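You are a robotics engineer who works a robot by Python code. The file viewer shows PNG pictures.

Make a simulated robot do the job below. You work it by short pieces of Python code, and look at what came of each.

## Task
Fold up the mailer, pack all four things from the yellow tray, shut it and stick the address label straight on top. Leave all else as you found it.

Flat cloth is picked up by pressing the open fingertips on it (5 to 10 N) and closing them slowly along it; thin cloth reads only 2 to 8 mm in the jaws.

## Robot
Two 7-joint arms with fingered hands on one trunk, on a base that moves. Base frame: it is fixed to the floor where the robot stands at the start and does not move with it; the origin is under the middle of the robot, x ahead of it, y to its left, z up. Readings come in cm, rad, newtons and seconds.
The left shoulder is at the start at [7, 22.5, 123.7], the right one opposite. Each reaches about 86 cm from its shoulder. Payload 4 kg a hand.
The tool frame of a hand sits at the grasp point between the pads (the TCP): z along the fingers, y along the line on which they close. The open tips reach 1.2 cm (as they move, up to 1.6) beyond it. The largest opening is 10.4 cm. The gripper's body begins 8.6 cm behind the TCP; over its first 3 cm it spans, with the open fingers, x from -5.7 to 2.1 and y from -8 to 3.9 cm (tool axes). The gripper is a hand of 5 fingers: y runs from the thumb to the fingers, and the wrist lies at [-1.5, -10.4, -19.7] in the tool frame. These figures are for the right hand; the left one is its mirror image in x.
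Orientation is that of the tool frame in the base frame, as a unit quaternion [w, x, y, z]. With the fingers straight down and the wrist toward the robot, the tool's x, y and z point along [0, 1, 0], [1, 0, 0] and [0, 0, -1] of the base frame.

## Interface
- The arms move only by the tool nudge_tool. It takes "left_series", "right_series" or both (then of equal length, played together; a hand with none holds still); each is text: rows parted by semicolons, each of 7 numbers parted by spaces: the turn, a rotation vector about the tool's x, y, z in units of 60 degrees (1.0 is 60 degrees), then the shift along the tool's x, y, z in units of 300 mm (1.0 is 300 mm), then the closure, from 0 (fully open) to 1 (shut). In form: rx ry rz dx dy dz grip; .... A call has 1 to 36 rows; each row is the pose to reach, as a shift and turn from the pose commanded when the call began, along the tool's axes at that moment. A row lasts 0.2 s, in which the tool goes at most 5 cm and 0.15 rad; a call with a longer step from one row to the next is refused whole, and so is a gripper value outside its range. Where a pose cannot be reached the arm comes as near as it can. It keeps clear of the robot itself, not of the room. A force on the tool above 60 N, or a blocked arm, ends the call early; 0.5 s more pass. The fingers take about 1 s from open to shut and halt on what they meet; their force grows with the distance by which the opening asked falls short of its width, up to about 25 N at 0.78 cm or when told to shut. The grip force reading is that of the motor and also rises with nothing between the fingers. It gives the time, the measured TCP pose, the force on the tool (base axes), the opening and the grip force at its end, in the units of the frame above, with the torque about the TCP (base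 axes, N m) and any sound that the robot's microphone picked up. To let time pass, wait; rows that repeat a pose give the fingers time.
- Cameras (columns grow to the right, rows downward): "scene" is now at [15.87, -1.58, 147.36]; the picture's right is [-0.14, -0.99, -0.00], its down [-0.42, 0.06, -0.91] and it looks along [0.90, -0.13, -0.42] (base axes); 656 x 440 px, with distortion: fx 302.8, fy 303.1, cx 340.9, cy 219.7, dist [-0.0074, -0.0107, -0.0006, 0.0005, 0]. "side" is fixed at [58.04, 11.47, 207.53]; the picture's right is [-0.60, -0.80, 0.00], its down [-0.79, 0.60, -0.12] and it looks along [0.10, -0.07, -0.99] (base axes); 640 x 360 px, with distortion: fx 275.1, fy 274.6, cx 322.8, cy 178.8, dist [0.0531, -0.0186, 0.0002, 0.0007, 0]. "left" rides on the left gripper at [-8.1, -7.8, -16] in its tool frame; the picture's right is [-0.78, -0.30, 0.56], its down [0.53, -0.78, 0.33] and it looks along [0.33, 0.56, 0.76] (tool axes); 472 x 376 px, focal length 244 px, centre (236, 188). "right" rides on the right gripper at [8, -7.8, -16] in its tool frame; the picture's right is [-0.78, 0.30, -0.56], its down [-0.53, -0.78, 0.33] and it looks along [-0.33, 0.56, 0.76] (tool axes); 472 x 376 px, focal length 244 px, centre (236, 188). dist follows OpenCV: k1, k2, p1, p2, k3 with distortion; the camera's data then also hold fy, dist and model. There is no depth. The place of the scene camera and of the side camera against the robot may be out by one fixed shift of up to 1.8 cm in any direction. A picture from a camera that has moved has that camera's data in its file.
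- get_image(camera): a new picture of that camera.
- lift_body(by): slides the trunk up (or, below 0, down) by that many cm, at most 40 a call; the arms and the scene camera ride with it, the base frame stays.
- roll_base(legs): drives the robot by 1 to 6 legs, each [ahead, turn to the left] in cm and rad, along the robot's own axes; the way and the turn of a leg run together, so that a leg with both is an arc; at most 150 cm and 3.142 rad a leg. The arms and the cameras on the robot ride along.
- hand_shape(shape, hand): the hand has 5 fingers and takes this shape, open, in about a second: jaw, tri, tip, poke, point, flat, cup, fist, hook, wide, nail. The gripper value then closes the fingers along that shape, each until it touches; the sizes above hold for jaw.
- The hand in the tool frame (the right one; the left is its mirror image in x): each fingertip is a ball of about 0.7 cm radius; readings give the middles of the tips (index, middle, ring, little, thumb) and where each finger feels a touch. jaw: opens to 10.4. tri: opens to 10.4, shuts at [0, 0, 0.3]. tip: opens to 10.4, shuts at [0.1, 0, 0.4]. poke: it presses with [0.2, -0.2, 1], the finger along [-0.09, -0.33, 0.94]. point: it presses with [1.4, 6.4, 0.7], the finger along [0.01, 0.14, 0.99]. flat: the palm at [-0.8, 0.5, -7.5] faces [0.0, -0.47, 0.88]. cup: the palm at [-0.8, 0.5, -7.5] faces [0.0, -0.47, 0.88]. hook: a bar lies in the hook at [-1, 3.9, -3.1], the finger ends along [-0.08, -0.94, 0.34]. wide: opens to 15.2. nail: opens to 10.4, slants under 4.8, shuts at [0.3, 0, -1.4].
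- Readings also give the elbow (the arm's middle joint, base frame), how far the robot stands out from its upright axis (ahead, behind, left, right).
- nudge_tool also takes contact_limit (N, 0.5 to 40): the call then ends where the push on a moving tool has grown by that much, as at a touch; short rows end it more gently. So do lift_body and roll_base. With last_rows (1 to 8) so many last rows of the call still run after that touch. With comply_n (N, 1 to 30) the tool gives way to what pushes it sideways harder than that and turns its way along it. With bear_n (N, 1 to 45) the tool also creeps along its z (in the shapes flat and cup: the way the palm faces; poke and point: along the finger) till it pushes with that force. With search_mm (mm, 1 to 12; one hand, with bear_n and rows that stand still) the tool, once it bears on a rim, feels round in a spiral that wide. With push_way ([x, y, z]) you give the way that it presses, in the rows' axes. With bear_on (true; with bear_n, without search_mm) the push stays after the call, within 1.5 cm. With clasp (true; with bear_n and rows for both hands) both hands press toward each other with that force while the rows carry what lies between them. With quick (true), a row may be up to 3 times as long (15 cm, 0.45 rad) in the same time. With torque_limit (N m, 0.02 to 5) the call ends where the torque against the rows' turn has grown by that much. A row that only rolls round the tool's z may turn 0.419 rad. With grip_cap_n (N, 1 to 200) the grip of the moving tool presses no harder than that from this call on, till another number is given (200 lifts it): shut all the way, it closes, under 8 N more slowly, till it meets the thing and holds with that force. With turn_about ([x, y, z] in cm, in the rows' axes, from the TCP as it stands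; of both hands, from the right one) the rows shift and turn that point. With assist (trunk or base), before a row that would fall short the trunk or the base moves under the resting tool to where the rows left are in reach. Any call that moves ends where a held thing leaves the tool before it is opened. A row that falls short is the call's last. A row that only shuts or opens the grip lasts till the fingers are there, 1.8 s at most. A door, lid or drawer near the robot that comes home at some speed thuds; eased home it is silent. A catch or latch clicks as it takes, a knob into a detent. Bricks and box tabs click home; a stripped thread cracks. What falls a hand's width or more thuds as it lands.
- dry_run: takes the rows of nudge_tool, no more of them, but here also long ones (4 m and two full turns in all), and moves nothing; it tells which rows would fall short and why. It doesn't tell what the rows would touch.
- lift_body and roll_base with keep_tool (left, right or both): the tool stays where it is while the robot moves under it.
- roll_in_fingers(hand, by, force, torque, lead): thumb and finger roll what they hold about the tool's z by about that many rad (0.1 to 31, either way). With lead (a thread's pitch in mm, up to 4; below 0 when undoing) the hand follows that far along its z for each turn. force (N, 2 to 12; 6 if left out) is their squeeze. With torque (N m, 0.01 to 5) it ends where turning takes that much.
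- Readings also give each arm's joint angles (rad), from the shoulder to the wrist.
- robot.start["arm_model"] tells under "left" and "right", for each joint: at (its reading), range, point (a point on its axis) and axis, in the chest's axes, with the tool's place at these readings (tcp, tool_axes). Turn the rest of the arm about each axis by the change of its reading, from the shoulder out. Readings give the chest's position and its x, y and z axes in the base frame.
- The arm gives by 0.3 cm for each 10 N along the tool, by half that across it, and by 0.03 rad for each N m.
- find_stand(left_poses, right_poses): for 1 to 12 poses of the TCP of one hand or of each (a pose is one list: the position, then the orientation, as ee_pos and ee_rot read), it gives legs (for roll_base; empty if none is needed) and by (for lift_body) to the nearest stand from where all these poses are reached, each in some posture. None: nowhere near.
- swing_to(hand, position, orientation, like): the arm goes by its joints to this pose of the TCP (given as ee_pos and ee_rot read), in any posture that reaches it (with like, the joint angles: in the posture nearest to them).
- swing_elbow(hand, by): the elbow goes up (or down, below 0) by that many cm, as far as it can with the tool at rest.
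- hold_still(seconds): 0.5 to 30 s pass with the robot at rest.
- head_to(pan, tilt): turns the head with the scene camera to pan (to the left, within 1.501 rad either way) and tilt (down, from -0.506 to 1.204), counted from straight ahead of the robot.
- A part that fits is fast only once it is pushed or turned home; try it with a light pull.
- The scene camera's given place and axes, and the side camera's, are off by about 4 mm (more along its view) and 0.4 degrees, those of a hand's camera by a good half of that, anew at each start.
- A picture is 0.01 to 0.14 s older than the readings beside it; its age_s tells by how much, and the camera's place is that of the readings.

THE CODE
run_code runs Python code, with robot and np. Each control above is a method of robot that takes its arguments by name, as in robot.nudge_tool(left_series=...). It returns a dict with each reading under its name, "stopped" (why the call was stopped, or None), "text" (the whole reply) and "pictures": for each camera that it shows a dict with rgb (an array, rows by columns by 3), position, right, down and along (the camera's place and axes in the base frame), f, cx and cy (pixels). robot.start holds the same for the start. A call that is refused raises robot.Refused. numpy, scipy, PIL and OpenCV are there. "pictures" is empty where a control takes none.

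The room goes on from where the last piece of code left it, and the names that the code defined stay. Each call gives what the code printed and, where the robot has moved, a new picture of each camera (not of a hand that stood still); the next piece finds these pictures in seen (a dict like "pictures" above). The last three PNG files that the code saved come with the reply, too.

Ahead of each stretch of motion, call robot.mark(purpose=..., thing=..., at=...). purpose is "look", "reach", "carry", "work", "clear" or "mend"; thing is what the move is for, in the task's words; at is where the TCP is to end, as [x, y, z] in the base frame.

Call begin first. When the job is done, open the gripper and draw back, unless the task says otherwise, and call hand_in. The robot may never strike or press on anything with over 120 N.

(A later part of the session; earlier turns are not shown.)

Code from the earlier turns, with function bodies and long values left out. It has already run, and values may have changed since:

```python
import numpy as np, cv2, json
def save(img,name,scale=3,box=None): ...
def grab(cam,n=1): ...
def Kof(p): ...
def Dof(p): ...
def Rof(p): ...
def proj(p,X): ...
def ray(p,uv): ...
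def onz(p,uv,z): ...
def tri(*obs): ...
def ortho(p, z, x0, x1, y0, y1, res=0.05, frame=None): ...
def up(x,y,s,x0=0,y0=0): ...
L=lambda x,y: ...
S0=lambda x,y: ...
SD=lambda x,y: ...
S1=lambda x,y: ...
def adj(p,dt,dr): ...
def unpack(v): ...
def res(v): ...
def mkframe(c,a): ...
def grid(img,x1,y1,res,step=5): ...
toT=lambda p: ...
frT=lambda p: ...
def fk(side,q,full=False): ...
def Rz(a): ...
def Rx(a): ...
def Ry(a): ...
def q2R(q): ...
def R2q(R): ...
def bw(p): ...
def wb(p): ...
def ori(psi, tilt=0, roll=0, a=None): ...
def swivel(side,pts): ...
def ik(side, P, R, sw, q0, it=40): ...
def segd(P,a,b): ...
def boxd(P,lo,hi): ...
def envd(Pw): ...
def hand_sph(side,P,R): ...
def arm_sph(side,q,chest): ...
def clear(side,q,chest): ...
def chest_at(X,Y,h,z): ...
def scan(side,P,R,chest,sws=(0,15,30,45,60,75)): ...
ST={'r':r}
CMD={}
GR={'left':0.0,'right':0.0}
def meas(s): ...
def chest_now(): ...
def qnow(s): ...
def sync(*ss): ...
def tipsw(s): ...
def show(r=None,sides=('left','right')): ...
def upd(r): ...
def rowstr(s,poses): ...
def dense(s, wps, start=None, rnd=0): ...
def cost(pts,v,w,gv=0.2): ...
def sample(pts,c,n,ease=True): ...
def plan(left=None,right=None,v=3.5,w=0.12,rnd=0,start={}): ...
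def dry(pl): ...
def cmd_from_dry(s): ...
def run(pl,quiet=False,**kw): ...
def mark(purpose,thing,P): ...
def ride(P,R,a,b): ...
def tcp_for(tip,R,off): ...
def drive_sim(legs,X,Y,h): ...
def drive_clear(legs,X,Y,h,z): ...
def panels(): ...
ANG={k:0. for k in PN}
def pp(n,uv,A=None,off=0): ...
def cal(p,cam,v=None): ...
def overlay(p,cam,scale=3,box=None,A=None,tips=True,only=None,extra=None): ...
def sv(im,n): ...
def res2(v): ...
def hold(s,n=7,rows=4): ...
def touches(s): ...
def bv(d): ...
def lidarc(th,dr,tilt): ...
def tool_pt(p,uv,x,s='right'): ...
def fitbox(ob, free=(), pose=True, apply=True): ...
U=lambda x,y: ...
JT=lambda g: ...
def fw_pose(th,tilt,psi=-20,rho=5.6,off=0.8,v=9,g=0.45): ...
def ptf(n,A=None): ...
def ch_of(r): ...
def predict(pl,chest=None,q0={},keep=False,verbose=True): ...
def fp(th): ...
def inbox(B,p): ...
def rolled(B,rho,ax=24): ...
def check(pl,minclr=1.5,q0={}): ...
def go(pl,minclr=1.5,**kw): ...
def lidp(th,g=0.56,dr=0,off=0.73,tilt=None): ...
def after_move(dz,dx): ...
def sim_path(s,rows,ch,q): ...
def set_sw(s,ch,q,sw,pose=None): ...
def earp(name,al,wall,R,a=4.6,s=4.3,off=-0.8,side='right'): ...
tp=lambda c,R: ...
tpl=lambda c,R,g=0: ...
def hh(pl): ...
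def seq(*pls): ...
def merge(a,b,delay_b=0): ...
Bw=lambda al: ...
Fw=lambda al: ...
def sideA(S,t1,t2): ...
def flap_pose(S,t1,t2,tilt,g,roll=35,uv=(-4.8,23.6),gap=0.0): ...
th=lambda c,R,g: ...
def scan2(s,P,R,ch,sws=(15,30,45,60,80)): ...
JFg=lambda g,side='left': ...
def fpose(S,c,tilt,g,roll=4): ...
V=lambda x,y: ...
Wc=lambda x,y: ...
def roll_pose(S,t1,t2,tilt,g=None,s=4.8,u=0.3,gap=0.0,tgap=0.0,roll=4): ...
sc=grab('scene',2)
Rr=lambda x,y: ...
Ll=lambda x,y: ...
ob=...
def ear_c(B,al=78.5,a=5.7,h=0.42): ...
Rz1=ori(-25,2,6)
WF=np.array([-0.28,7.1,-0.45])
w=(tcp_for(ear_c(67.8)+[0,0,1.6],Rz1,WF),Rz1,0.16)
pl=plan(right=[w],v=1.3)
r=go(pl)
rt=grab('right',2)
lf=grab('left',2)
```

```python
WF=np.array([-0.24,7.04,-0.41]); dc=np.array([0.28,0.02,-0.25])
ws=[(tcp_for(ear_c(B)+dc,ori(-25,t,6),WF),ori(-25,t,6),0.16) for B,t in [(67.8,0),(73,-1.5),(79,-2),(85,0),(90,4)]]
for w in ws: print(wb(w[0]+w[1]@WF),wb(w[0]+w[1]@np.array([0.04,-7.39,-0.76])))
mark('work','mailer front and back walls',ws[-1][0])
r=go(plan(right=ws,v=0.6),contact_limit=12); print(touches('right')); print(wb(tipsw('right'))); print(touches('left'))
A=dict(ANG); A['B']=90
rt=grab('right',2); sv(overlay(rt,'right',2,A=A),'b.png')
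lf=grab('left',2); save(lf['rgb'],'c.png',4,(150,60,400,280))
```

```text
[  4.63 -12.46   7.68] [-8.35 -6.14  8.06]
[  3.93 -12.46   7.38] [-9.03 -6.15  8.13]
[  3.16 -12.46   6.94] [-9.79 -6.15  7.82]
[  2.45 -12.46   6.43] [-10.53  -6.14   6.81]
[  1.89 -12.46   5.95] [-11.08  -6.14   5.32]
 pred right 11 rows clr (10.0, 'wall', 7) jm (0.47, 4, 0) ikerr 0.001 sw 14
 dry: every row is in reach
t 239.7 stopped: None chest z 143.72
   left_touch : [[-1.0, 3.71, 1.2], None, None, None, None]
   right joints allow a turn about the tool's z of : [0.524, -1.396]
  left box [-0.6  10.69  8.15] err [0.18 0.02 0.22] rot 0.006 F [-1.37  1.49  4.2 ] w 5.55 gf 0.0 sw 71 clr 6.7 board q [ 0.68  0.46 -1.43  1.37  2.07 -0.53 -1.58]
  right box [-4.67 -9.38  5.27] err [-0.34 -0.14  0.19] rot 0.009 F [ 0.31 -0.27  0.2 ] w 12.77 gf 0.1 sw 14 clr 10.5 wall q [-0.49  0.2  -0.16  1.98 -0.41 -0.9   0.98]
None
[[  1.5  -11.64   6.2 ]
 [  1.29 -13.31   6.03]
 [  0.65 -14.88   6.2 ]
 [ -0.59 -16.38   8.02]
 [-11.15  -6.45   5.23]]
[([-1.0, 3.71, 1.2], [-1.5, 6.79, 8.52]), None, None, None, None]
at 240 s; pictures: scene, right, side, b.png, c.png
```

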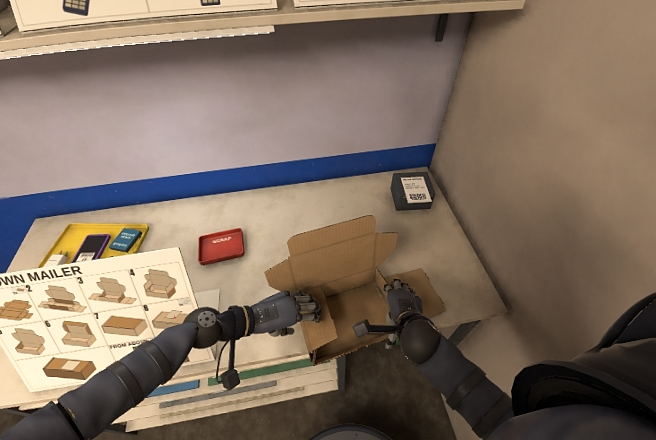

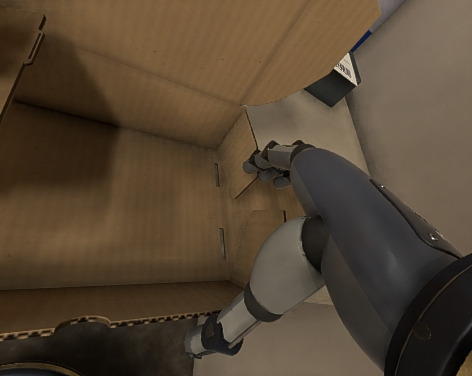

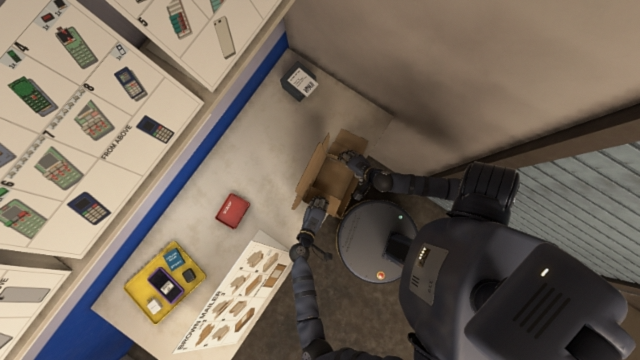

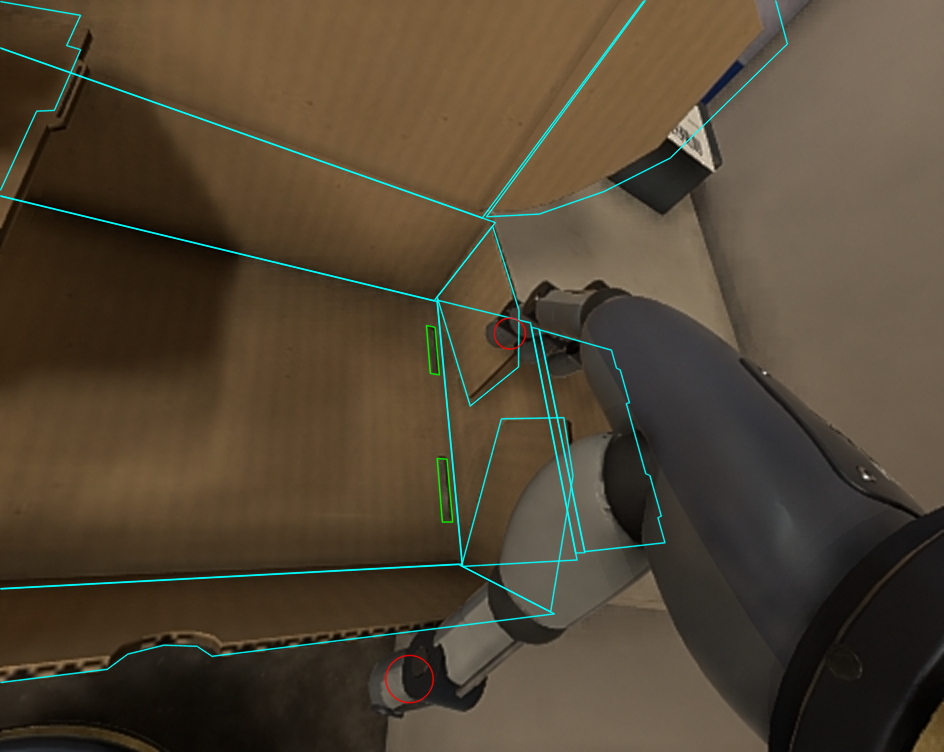

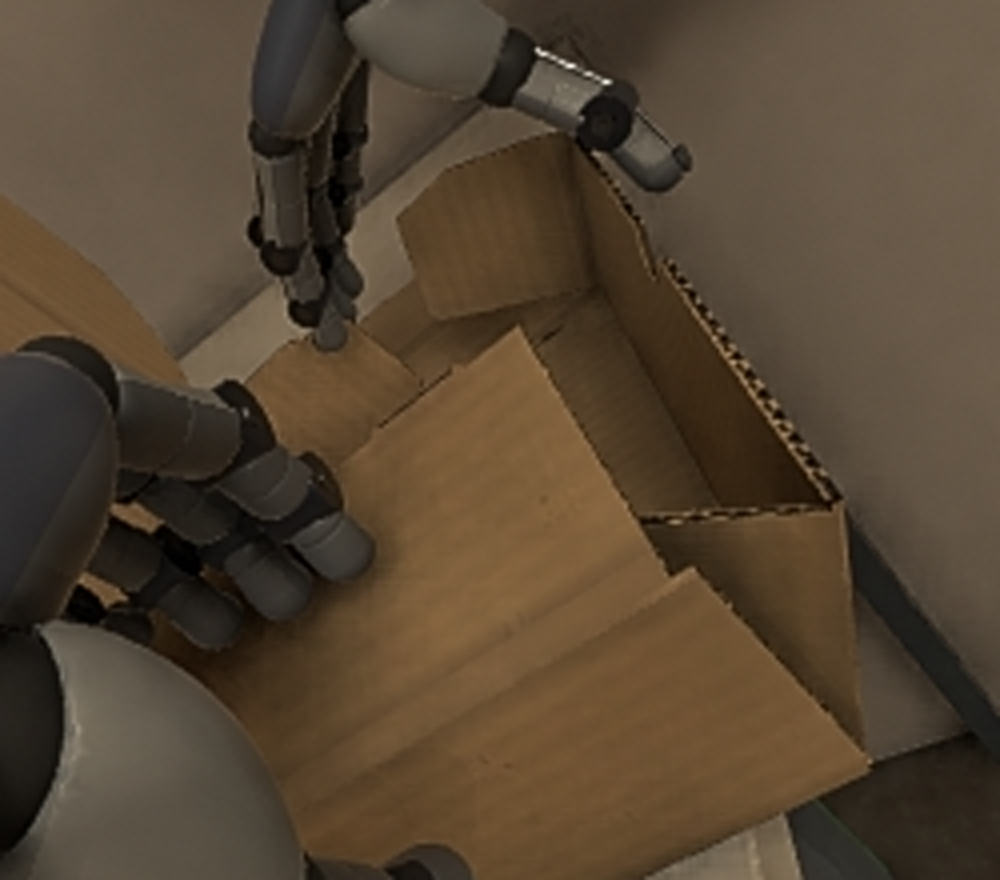

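```python
def lead_grip(rows,k=2):
    n=len(rows); gs=[r_[2] for r_ in rows]+[rows[-1][2]]*k
    first=(CMD_S[0],CMD_S[1])
    ps=[first]*k+[(r_[0],r_[1]) for r_ in rows]
    return [(p[0],p[1],g) for p,g in zip(ps,gs)]
def WFg(g): return np.array([-0.24,np.interp(g,[0.16,0.31,0.4],[7.0,5.9,5.2]),np.interp(g,[0.16,0.24,0.31],[-0.41,0.03,0.36])])
cg=ear_c(90)+dc+[0.1,0,-0.1]
ws=[(tcp_for(cg,ori(ps,t,6),WFg(g)),ori(ps,t,6),g) for ps,t,g in [(-27,6,0.24),(-29,7,0.295)]]
CMD_S=CMD['right']
pl=plan(right=ws,v=0.3,w=0.02); pl['right']=lead_grip(pl['right'],1)
r=go(pl); print(touches('right')); print(r['right_fingertips']); print(wb(tipsw('right'))); print(touches('left'))
A=dict(ANG); A['B']=90; A['F']=88
rt=grab('right',2); sv(overlay(rt,'right',2,A=A),'b.png')
lf=grab('left',2); save(lf['rgb'],'c.png',4,(150,60,400,280))
```

```text
pred right 7 rows clr (10.6, 'wall', 0) jm (0.53, 2, 6) ikerr 0.000 sw 7
 dry: every row is in reach
t 241.9 stopped: None chest z 143.62
   left_touch : [[-1.03, 3.57, 1.09], [0.71, 3.41, 1.21], None, None, None]
   right joints allow a turn about the tool's z of : [0.524, -1.571]
  left box [-0.64 10.7   7.98] err [0.14 0.03 0.05] rot 0.003 F [0.42 1.02 2.9 ] w 5.56 gf 0.1 sw 71 clr 6.8 board q [ 0.68  0.46 -1.44  1.37  2.07 -0.52 -1.58]
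  right box [-3.39 -9.56  5.6 ] err [-0.23 -0.19  0.17] rot 0.005 F [-0.45  0.01  0.  ] w 10.78 gf 0.0 sw 13 clr 10.2 wall q [-0.45  0.23 -0.22  1.96 -0.53 -0.96  1.14]
None
[[0.6, 5.97, 0.23], [-1.06, 6.11, 0.32], [-2.66, 6.09, -0.05], [-4.47, 5.86, -1.98], [0.04, -6.09, 0.04]]
[[  2.11 -11.9    6.16]
 [  1.47 -13.42   5.92]
 [  0.64 -14.82   6.13]
 [ -0.71 -16.35   7.83]
 [ -8.65  -6.59   4.82]]
[([-1.03, 3.57, 1.09], [-1.59, 6.97, 8.38]), ([0.71, 3.41, 1.21], [0.16, 7.12, 8.32]), None, None, None]
at 242 s; pictures: scene, right, side, b.png, c.png
```

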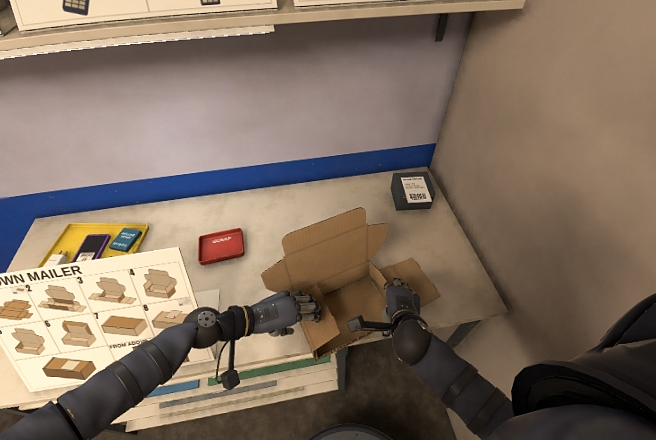

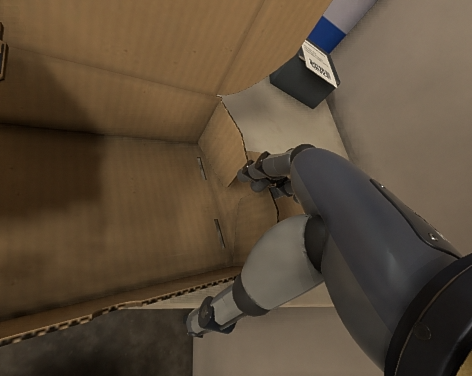

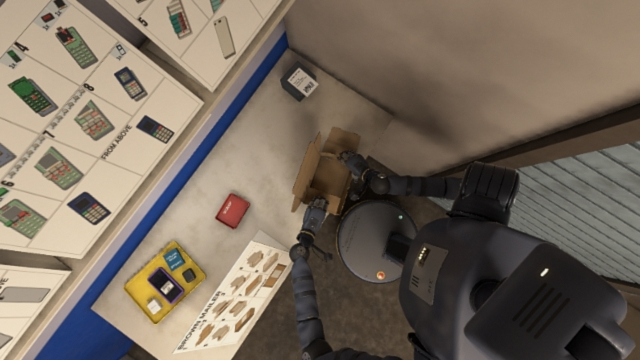

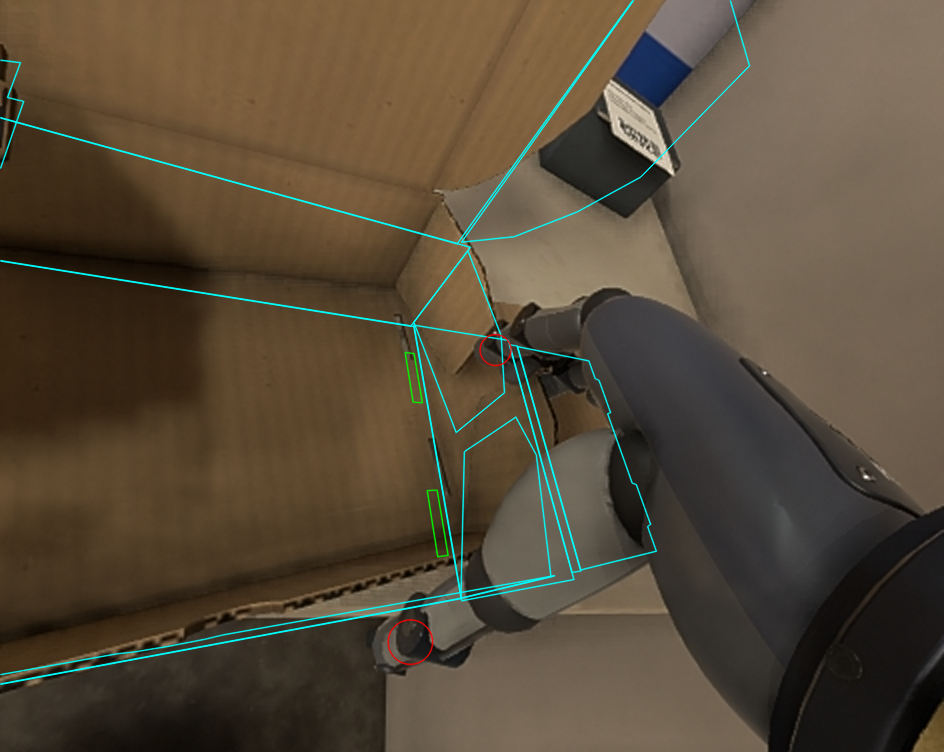

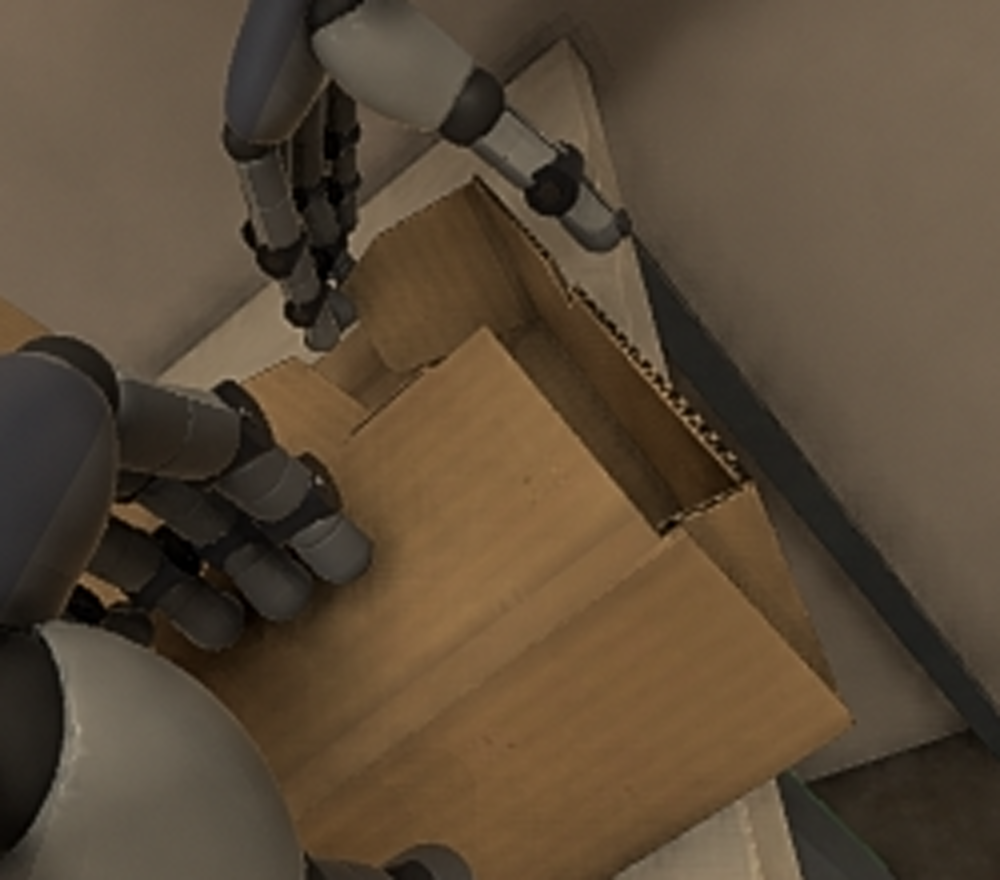

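```python
sc=grab('scene',3)
save(sc['rgb'],'a.png',5,(240,190,460,380)); save(rt['rgb'],'b.png',4,(0,60,320,360))
```

```text
at 242 s; pictures: a.png, b.png
```

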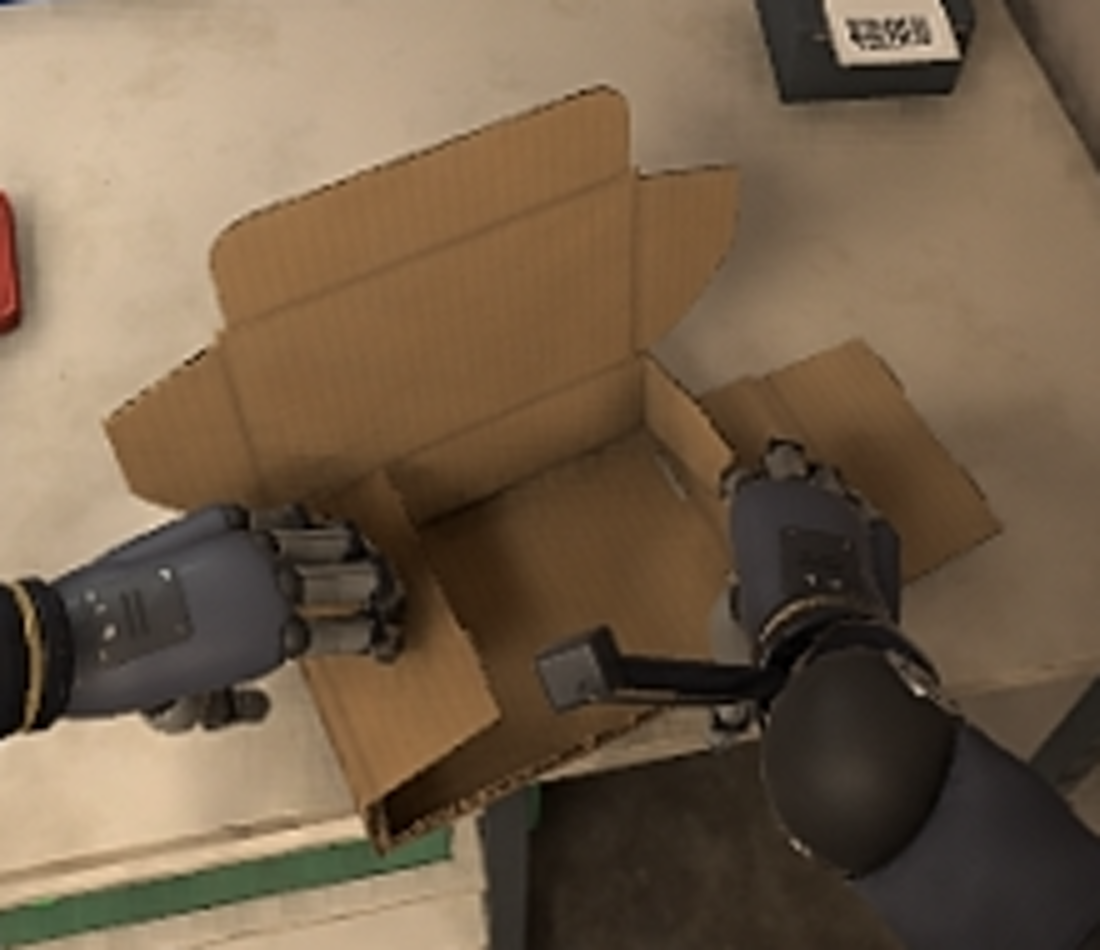

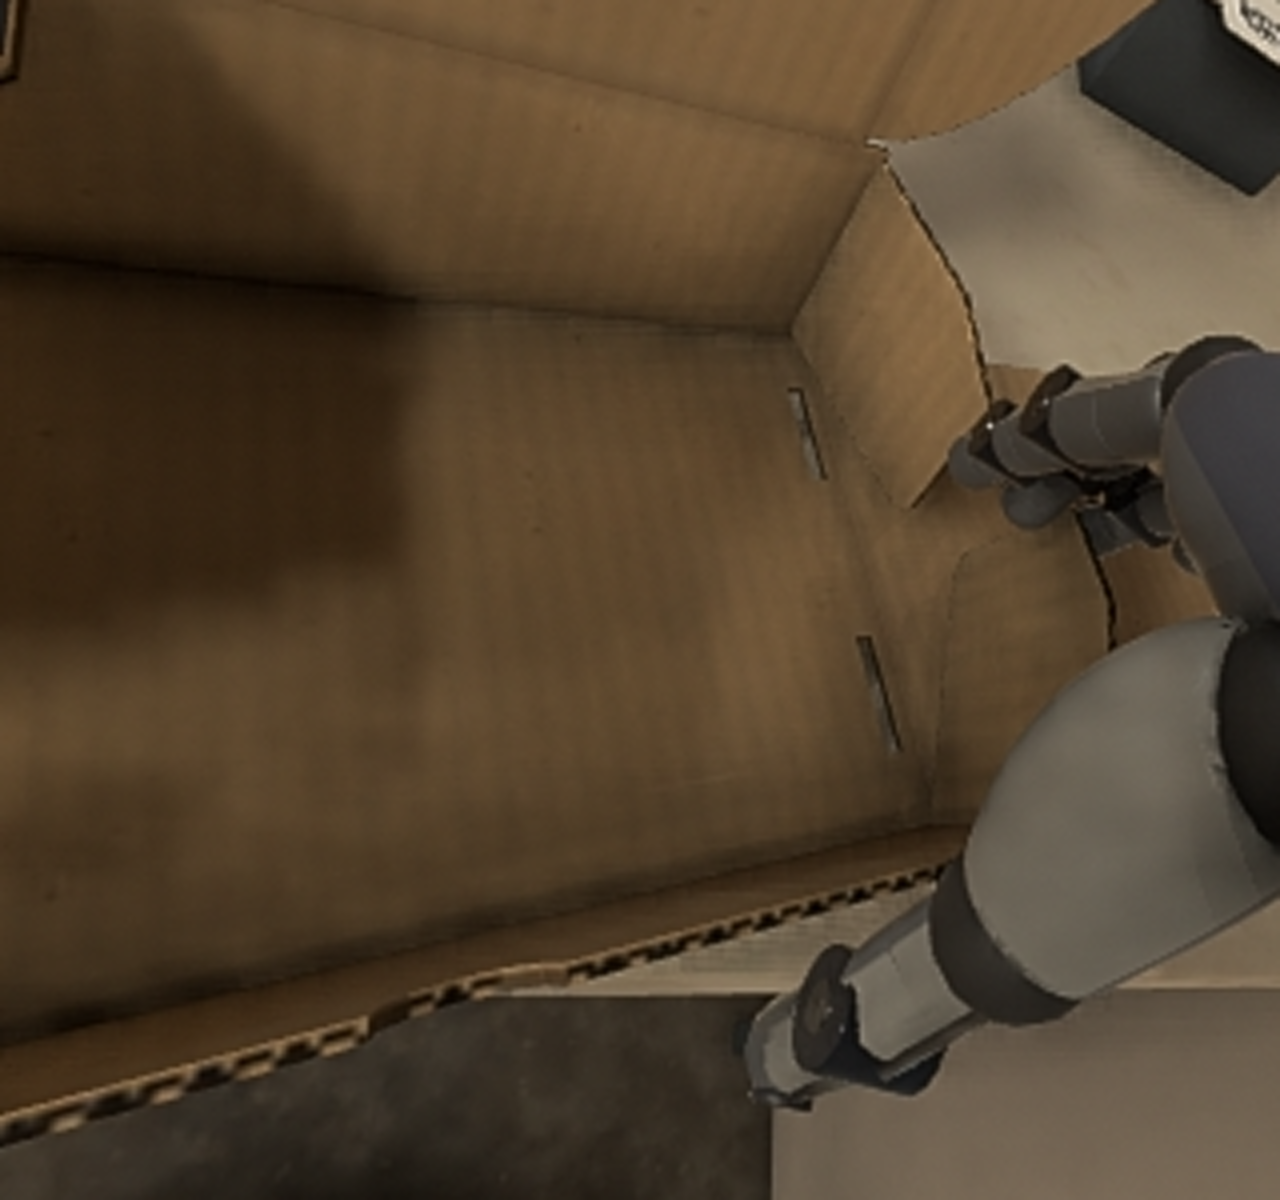

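```python
S5=lambda x,y:up(x,y,5,240,190); R4=lambda x,y:up(x,y,4,0,60)
ob=[(rt,'right','base',(3.95,-10.92),R4(808,433)),(rt,'right','base',(-3.95,-10.92),R4(880,693)),(rt,'right','base',(7.35,-11.3),R4(792,332)),
    (rt,'right','B',(14.25,-11.0),R4(876,146)),(rt,'right','F',(-14.2,1.15),R4(372,1022)),(rt,'right','F',(-14.2,-1.15),R4(570,972)),
    (sc,'scene','iR',(6.8,-25.7),S5(860,340)),(sc,'scene','iR',(-6.8,-25.7),S5(1003,529)),(sc,'scene','dL',(26,16.45),S5(104,423)),(sc,'scene','dR',(26,-16.45),S5(739,168)),
    (sc,'scene','iL',(-6.8,25.7),S5(499,718)),(sc,'scene','iL',(6.8,25.7),S5(384,467)),(sc,'scene','F',(-14.2,11.3),S5(383,850)),(sc,'scene','oL',(-7.5,18.45),S5(365,806))]
ANG.update(B=83,F=78)
fitbox(ob,free=('B','F','lid','oL','sL+iL'))
ANG.update(eFL=92,eBL=92)
sv(overlay(sc,'scene',5,(240,190,460,380)),'a.png'); sv(overlay(rt,'right',2),'b.png'); sv(overlay(lf,'left',2),'c.png')
print(wb(tipsw('left'))); print(wb(tipsw('right')))
```

```text
centre [66.94  3.09] T [ 64.35 -18.69] ang T 14.92 shift [ 1.46 -0.33] {'B': np.float64(82.5), 'F': np.float64(77.2), 'lid': np.float64(2.6), 'oL': np.float64(88.1), 'sL+iL': np.float64(41.2)} res [[-0.1, -0.6], [0.2, 0.1], [0.1, 1.0], [0.8, -0.3], [-2.2, 1.0], [0.5, -0.9], [0.2, -1.4], [-0.3, -1.4], [-0.2, -0.1], [1.0, -0.4], [0.0, -0.4], [-0.4, 0.6], [1.2, -2.8], [0.7, 0.6]]
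[[-1.75  8.07  9.1 ]
 [-0.09  7.7   9.05]
 [ 1.52  7.72  9.63]
 [ 3.04  7.92 10.88]
 [-0.51 14.33  6.23]]
[[ -0.64 -11.57   6.16]
 [ -1.46 -13.01   5.92]
 [ -2.44 -14.31   6.13]
 [ -3.95 -15.68   7.83]
 [-10.75  -5.09   4.82]]
at 242 s; pictures: a.png, b.png, c.png
```

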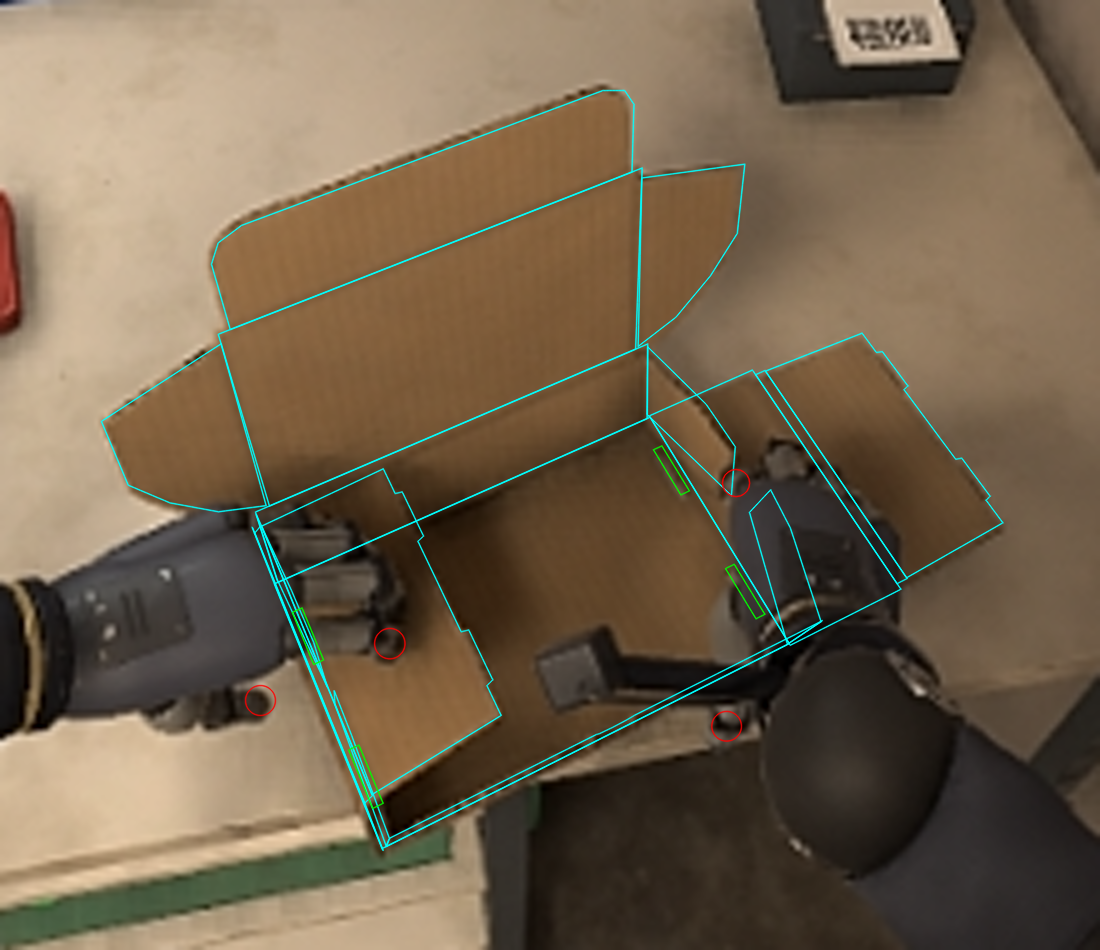

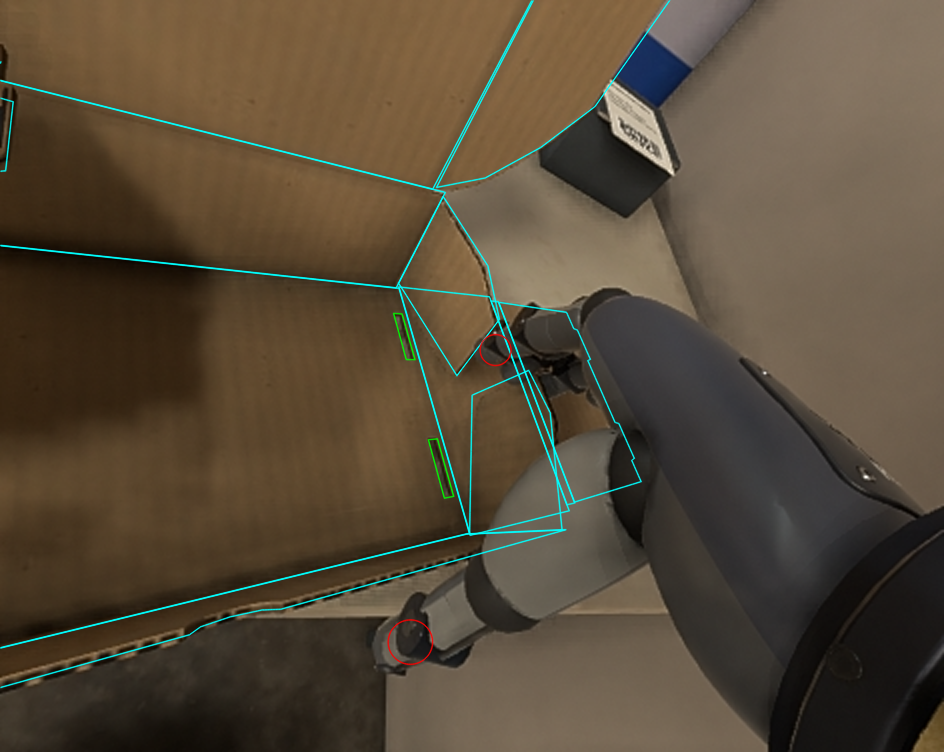

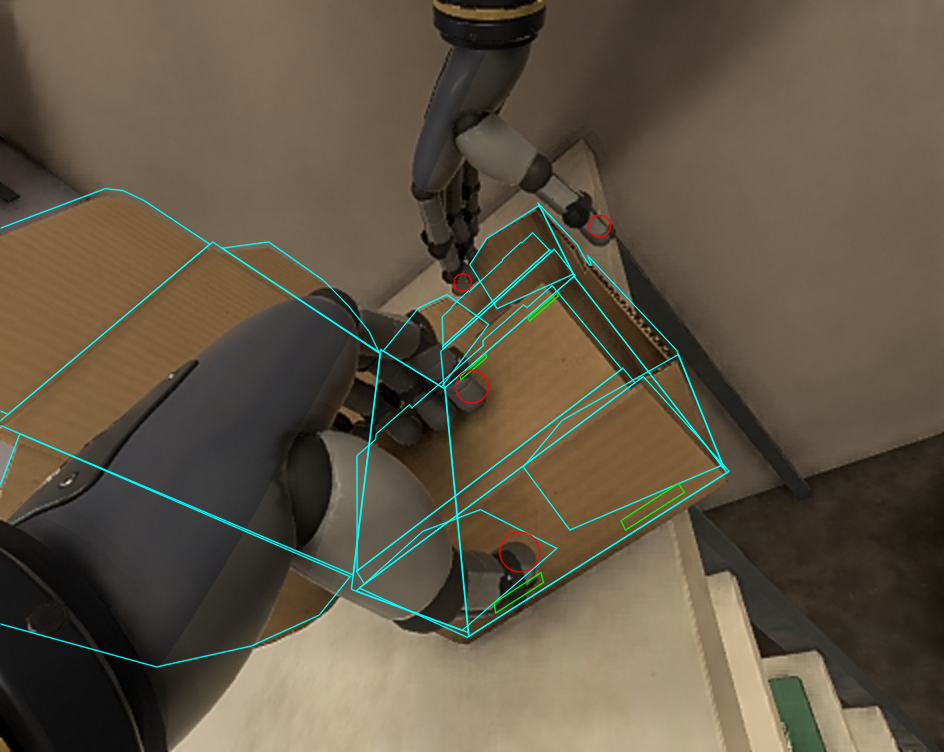

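```python
print(wb(CMD['left'][0]+CMD['left'][1]@JFg(GR['left'])))
WC=[roll_pose('L',a,b,t,s=3.75,u=0.0,tgap=tg) for a,b,t,tg in [(88,88,23,1.2),(88,100,21,0.4),(88,115,16,0.1)]]
for w in WC: print(wb(w[0]+w[1]@JFg(w[2])),wb(w[0]+w[1]@JT(w[2])),round(w[2],2))
pl=plan(left=WC,v=0.5,w=0.04); hh(pl)
mark('work','mailer left inner wall',WC[-1][0])
r=go(pl,contact_limit=12); print(touches('left')); print(wb(tipsw('left')))
A=sideA('L',88,115)
sc=grab('scene',2); rt=grab('right',2); lf=grab('left',2)
sv(overlay(sc,'scene',5,(240,190,460,380),A=A),'a.png'); sv(overlay(rt,'right',2,A=A),'b.png'); save(lf['rgb'],'c.png',4,(150,60,400,330))
```

```text
[-0.31  7.75  9.06]
[0.   7.62 8.59] [-1.06 13.74  6.08] 0.51
[0.   7.43 7.75] [-1.06 12.92  5.73] 0.58
[-0.    7.44  6.69] [-1.06 12.6   5.29] 0.63
 hand-hand (9.1, 7, (np.int64(9), np.int64(5)))
 pred left 8 rows clr (7.1, 'board', 0) jm (0.77, 3, 7) ikerr 0.001 sw 86
 dry: every row is in reach
t 244.0 stopped: None chest z 143.75
   left_touch : [[-0.97, 2.62, 1.12], [0.67, 2.58, 1.07], None, None, None]
   left joints allow a turn about the tool's z of : [2.967, 0.0]
  left box [-0.94 10.12  6.89] err [ 0.15 -0.07  0.45] rot 0.000 F [0.14 0.39 8.4 ] w 3.96 gf 0.1 sw 86 clr 9.8 board q [ 0.89  0.41 -1.78  1.44  1.82 -0.21 -1.07]
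  right box [-5.9  -8.57  5.67] err [-0.3  -0.11  0.24] rot 0.005 F [-0.44  0.78 -0.4 ] w 10.82 gf 0.0 sw 13 clr 10.3 wall q [-0.45  0.23 -0.22  1.96 -0.53 -0.96  1.14]
[([-0.97, 2.62, 1.12], [-1.82, 7.26, 6.51]), ([0.67, 2.58, 1.07], [-0.18, 7.36, 6.66]), None, None, None]
[[-1.52  7.3   7.28]
 [ 0.19  7.48  7.43]
 [ 1.82  7.61  7.88]
 [ 3.23  7.84  9.19]
 [-0.91 12.62  5.79]]
at 244 s; pictures: scene, left, side, a.png, b.png, c.png
```

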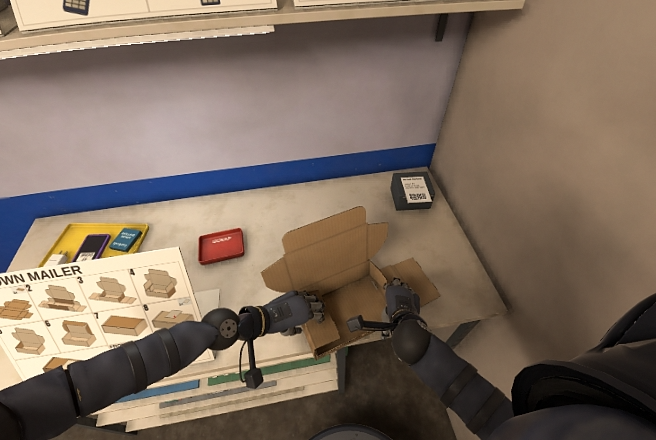

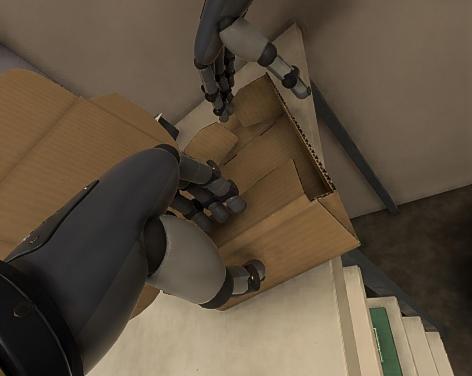

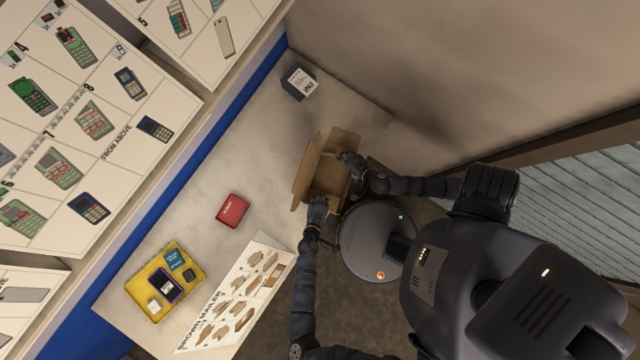

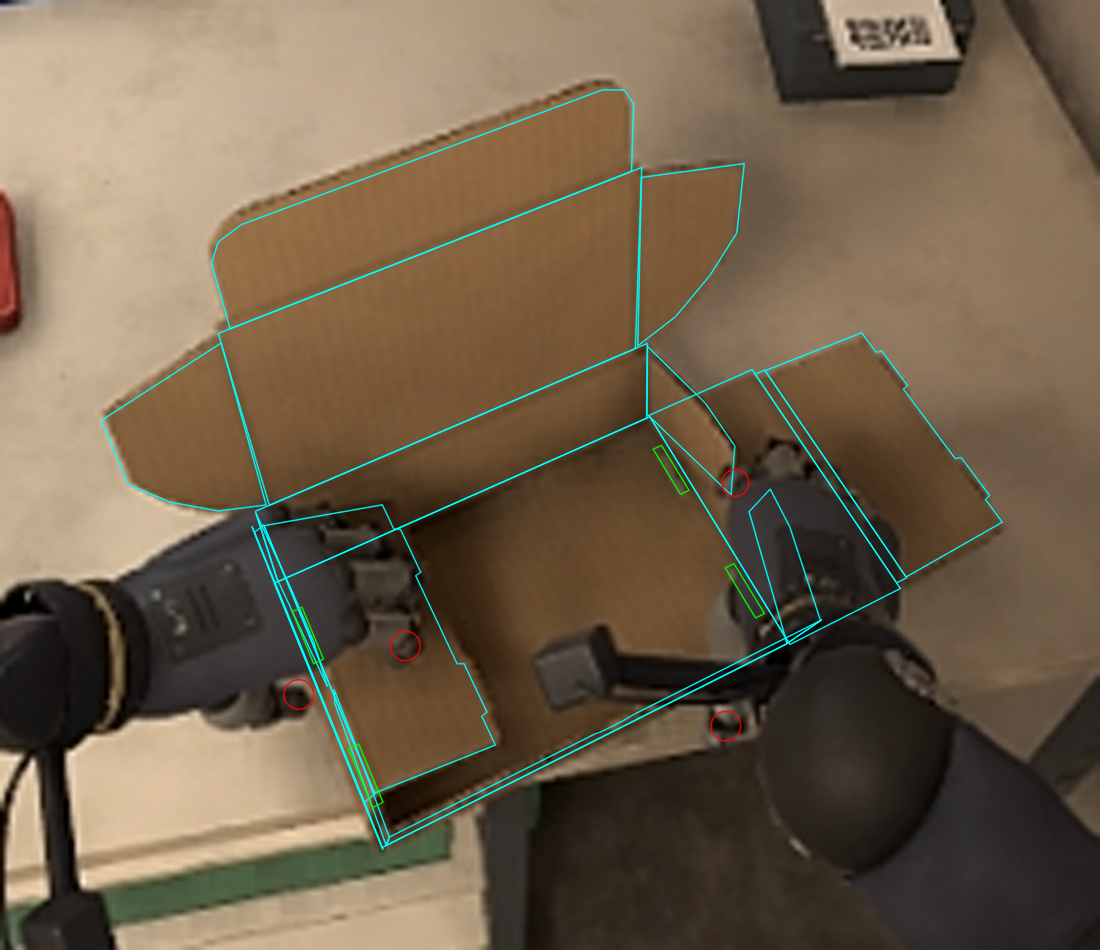

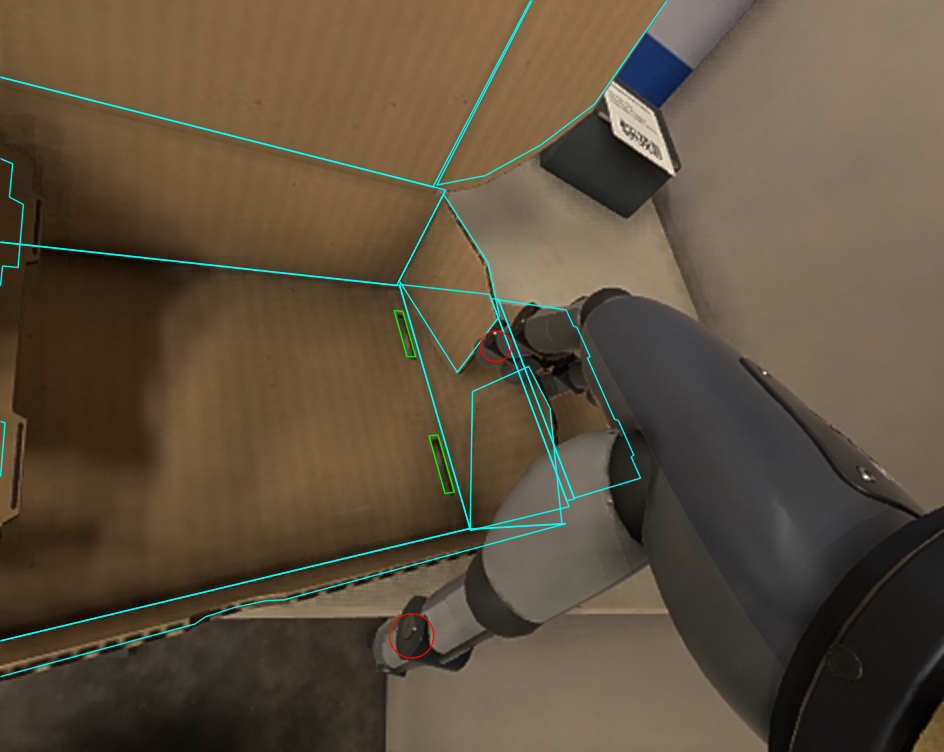

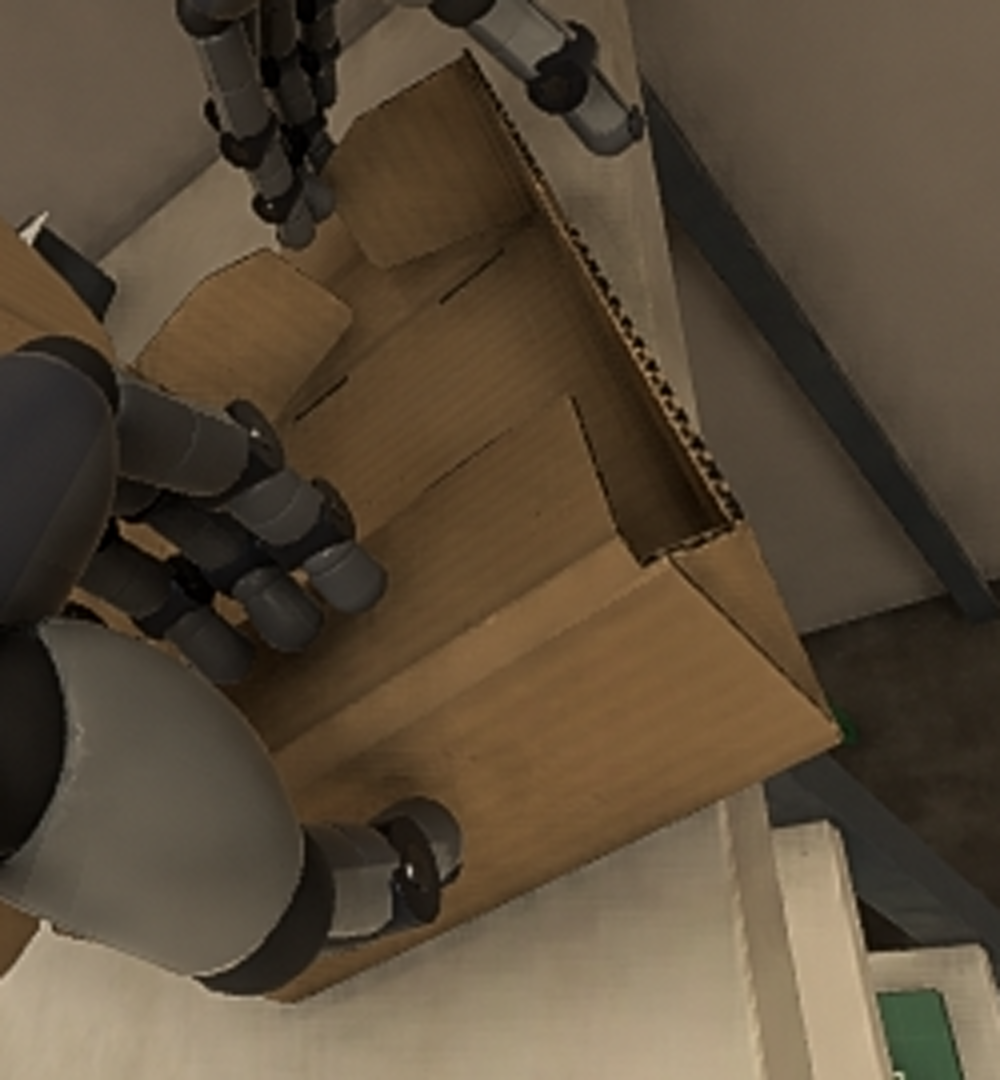

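```python
save(lf['rgb'],'c.png',8,(180,0,330,130))
P,R=meas('right'); q=cal(lf,'left')
im=cv2.resize(np.ascontiguousarray(lf['rgb'][0:130,180:330]),None,fx=8,fy=8,interpolation=cv2.INTER_CUBIC)
tt=np.array(ST['r']['right_fingertips']); off=np.array([301.5,93])-proj(q,P+R@tt[4])[0]; print(off)
for y in range(-8,9,2):
    for z in range(-10,3,2):
        px=(proj(q,P+R@np.array([0,y,z]))[0]+off-[180,0]+0.5)*8
        cv2.circle(im,tuple(int(a) for a in px),3,(0,255,255),-1); cv2.putText(im,f'{y},{z}',(int(px[0])+4,int(px[1])),0,0.4,(255,255,0),1)
sv(im,'c.png')
```

```text
[-1.33  5.57]
at 244 s; pictures: c.png
```

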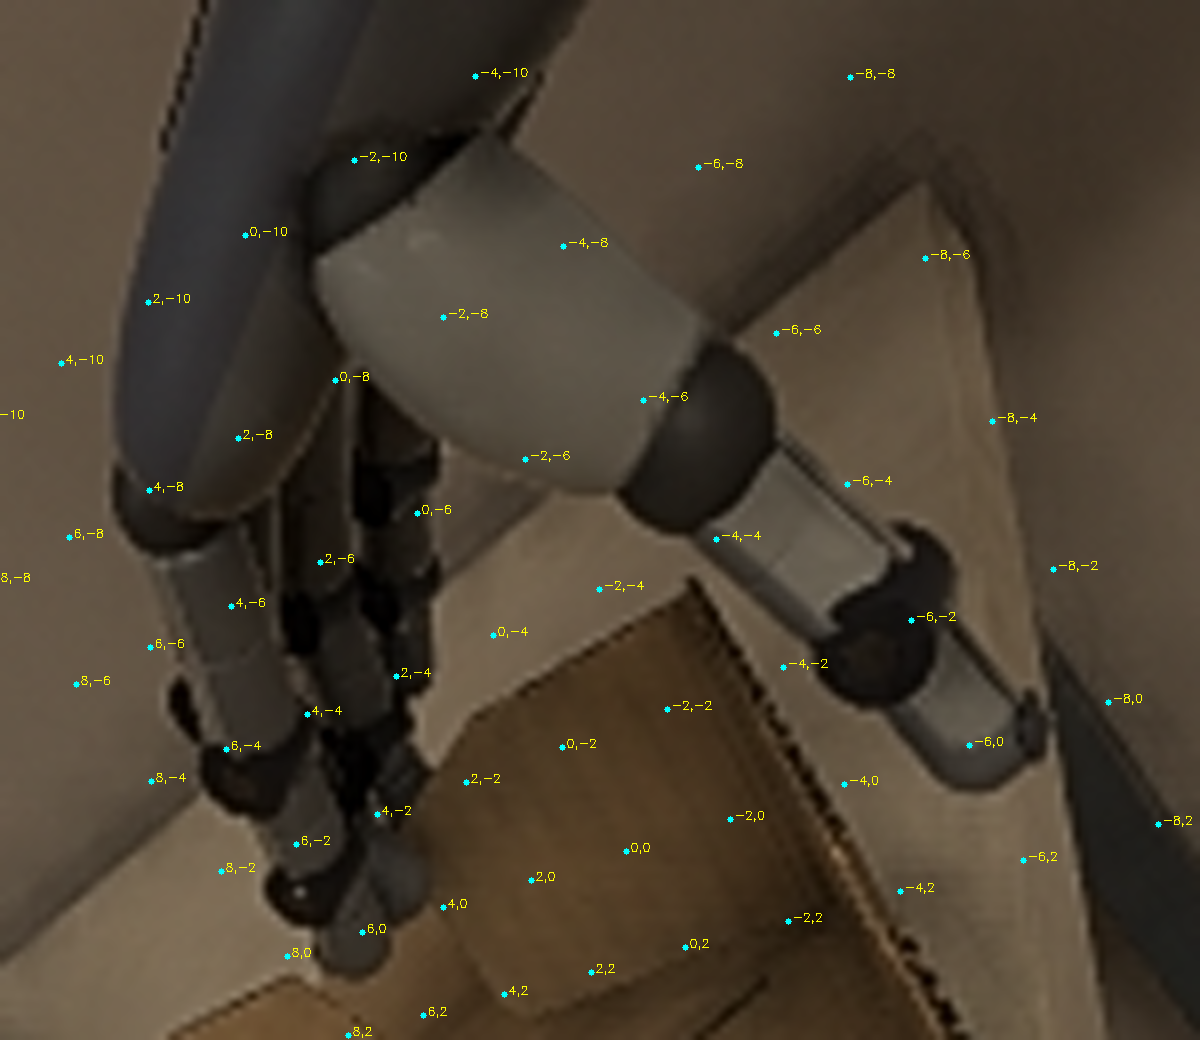

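```python
WM=np.array([-1.06,6.1,0.32]); g=GR['right']
P0,R0_=CMD['right']
Rh2=ori(-3,-14,0)
rp=lambda c,R,g=g:(tcp_for(c,R,WM),R,g)
ws=[rp([-1.0,-12.2,8.8],ori(-30,2,5)),rp([-0.6,-6.0,8.0],ori(-10,-10,1)),rp([-0.5,-4.5,5.0],Rh2),rp([-0.35,-4.5,1.3],Rh2)]
pl=plan(right=ws,v=2.2,rnd=1.2); hh(pl)
for a in pl['right']: print(wb(a[0]+a[1]@WM),wb(a[0]+a[1]@np.array([0,-5.1,0])),wb(a[0]+a[1]@np.array([0,-4.0,-3.2])))
mark('work','mailer base (hold it down)',ws[-1][0])
r=go(pl,quiet=True)
r=hold('right',20,rows=5); print(touches('right'))
sc=grab('scene',2); rt=grab('right',2); lf=grab('left',2)
sv(overlay(sc,'scene',5,(240,190,460,380),A=A),'a.png'); sv(overlay(rt,'right',2,A=A),'b.png'); save(lf['rgb'],'c.png',4,(150,60,400,330))
```

```text
hand-hand (6.9, 9, (np.int64(9), np.int64(5)))
[ -1.15 -12.67   6.52] [-9.85 -5.57  5.83] [-9.38 -6.27  9.1 ]
[ -1.05 -12.36   7.98] [-10.08  -5.65   7.75] [-9.45 -6.38 11.  ]
[ -0.86 -11.16   8.68] [-10.43  -5.24   9.06] [-9.55 -5.93 12.26]
[-0.72 -9.54  8.48] [-10.74  -4.52   9.44] [-9.62 -5.12 12.57]
[-0.62 -7.89  8.26] [-11.    -3.83   9.83] [-9.64 -4.32 12.89]
[-0.59 -6.26  7.93] [-11.19  -3.17  10.12] [-9.62 -3.53 13.09]
[-0.52 -5.03  6.06] [-11.23  -2.93   8.81] [-9.47 -3.12 11.69]
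[-0.46 -4.5   3.92] [-11.18  -2.88   6.94] [-9.34 -2.97  9.78]
[-0.39 -4.5   2.21] [-11.11  -2.88   5.23] [-9.27 -2.97  8.07]
[-0.35 -4.5   1.3 ] [-11.07  -2.88   4.32] [-9.23 -2.97  7.16]
 pred right 10 rows clr (7.7, 'wall', 2) jm (0.42, 4, 4) ikerr 0.000 sw 32
 dry: every row is in reach
t 248.3 stopped: None chest z 143.67
   left_mean force : [0.78, 0.09, 1.96]
   left_touch : [None, [0.56, 2.52, 1.2], None, None, None]
   right_mean force : [-0.8, -1.52, 13.17]
   right_still pressing with : 20
   right_touch : [None, [-0.88, 5.98, 1.06], None, None, None]
   right joints allow a turn about the tool's z of : [1.396, -3.665]
  left box [-1.15 10.17  6.51] err [-0.05 -0.01  0.07] rot 0.010 F [-0.08 -1.39  2.  ] w 4.02 gf 0.0 sw 86 clr 9.9 board q [ 0.89  0.41 -1.78  1.42  1.81 -0.21 -1.07]
  right box [-6.12 -3.25  2.57] err [ 0.34 -0.    1.14] rot 0.000 F [-3.61 -0.72 19.2 ] w 10.56 gf 0.0 sw 31 clr 10.3 wall q [-0.2   0.42 -0.42  1.85  0.04 -1.11  0.58]
[None, ([-0.88, 5.98, 1.06], [-0.53, -4.45, 0.34]), None, None, None]
at 248 s; pictures: scene, right, left, side, a.png, b.png, c.png
```

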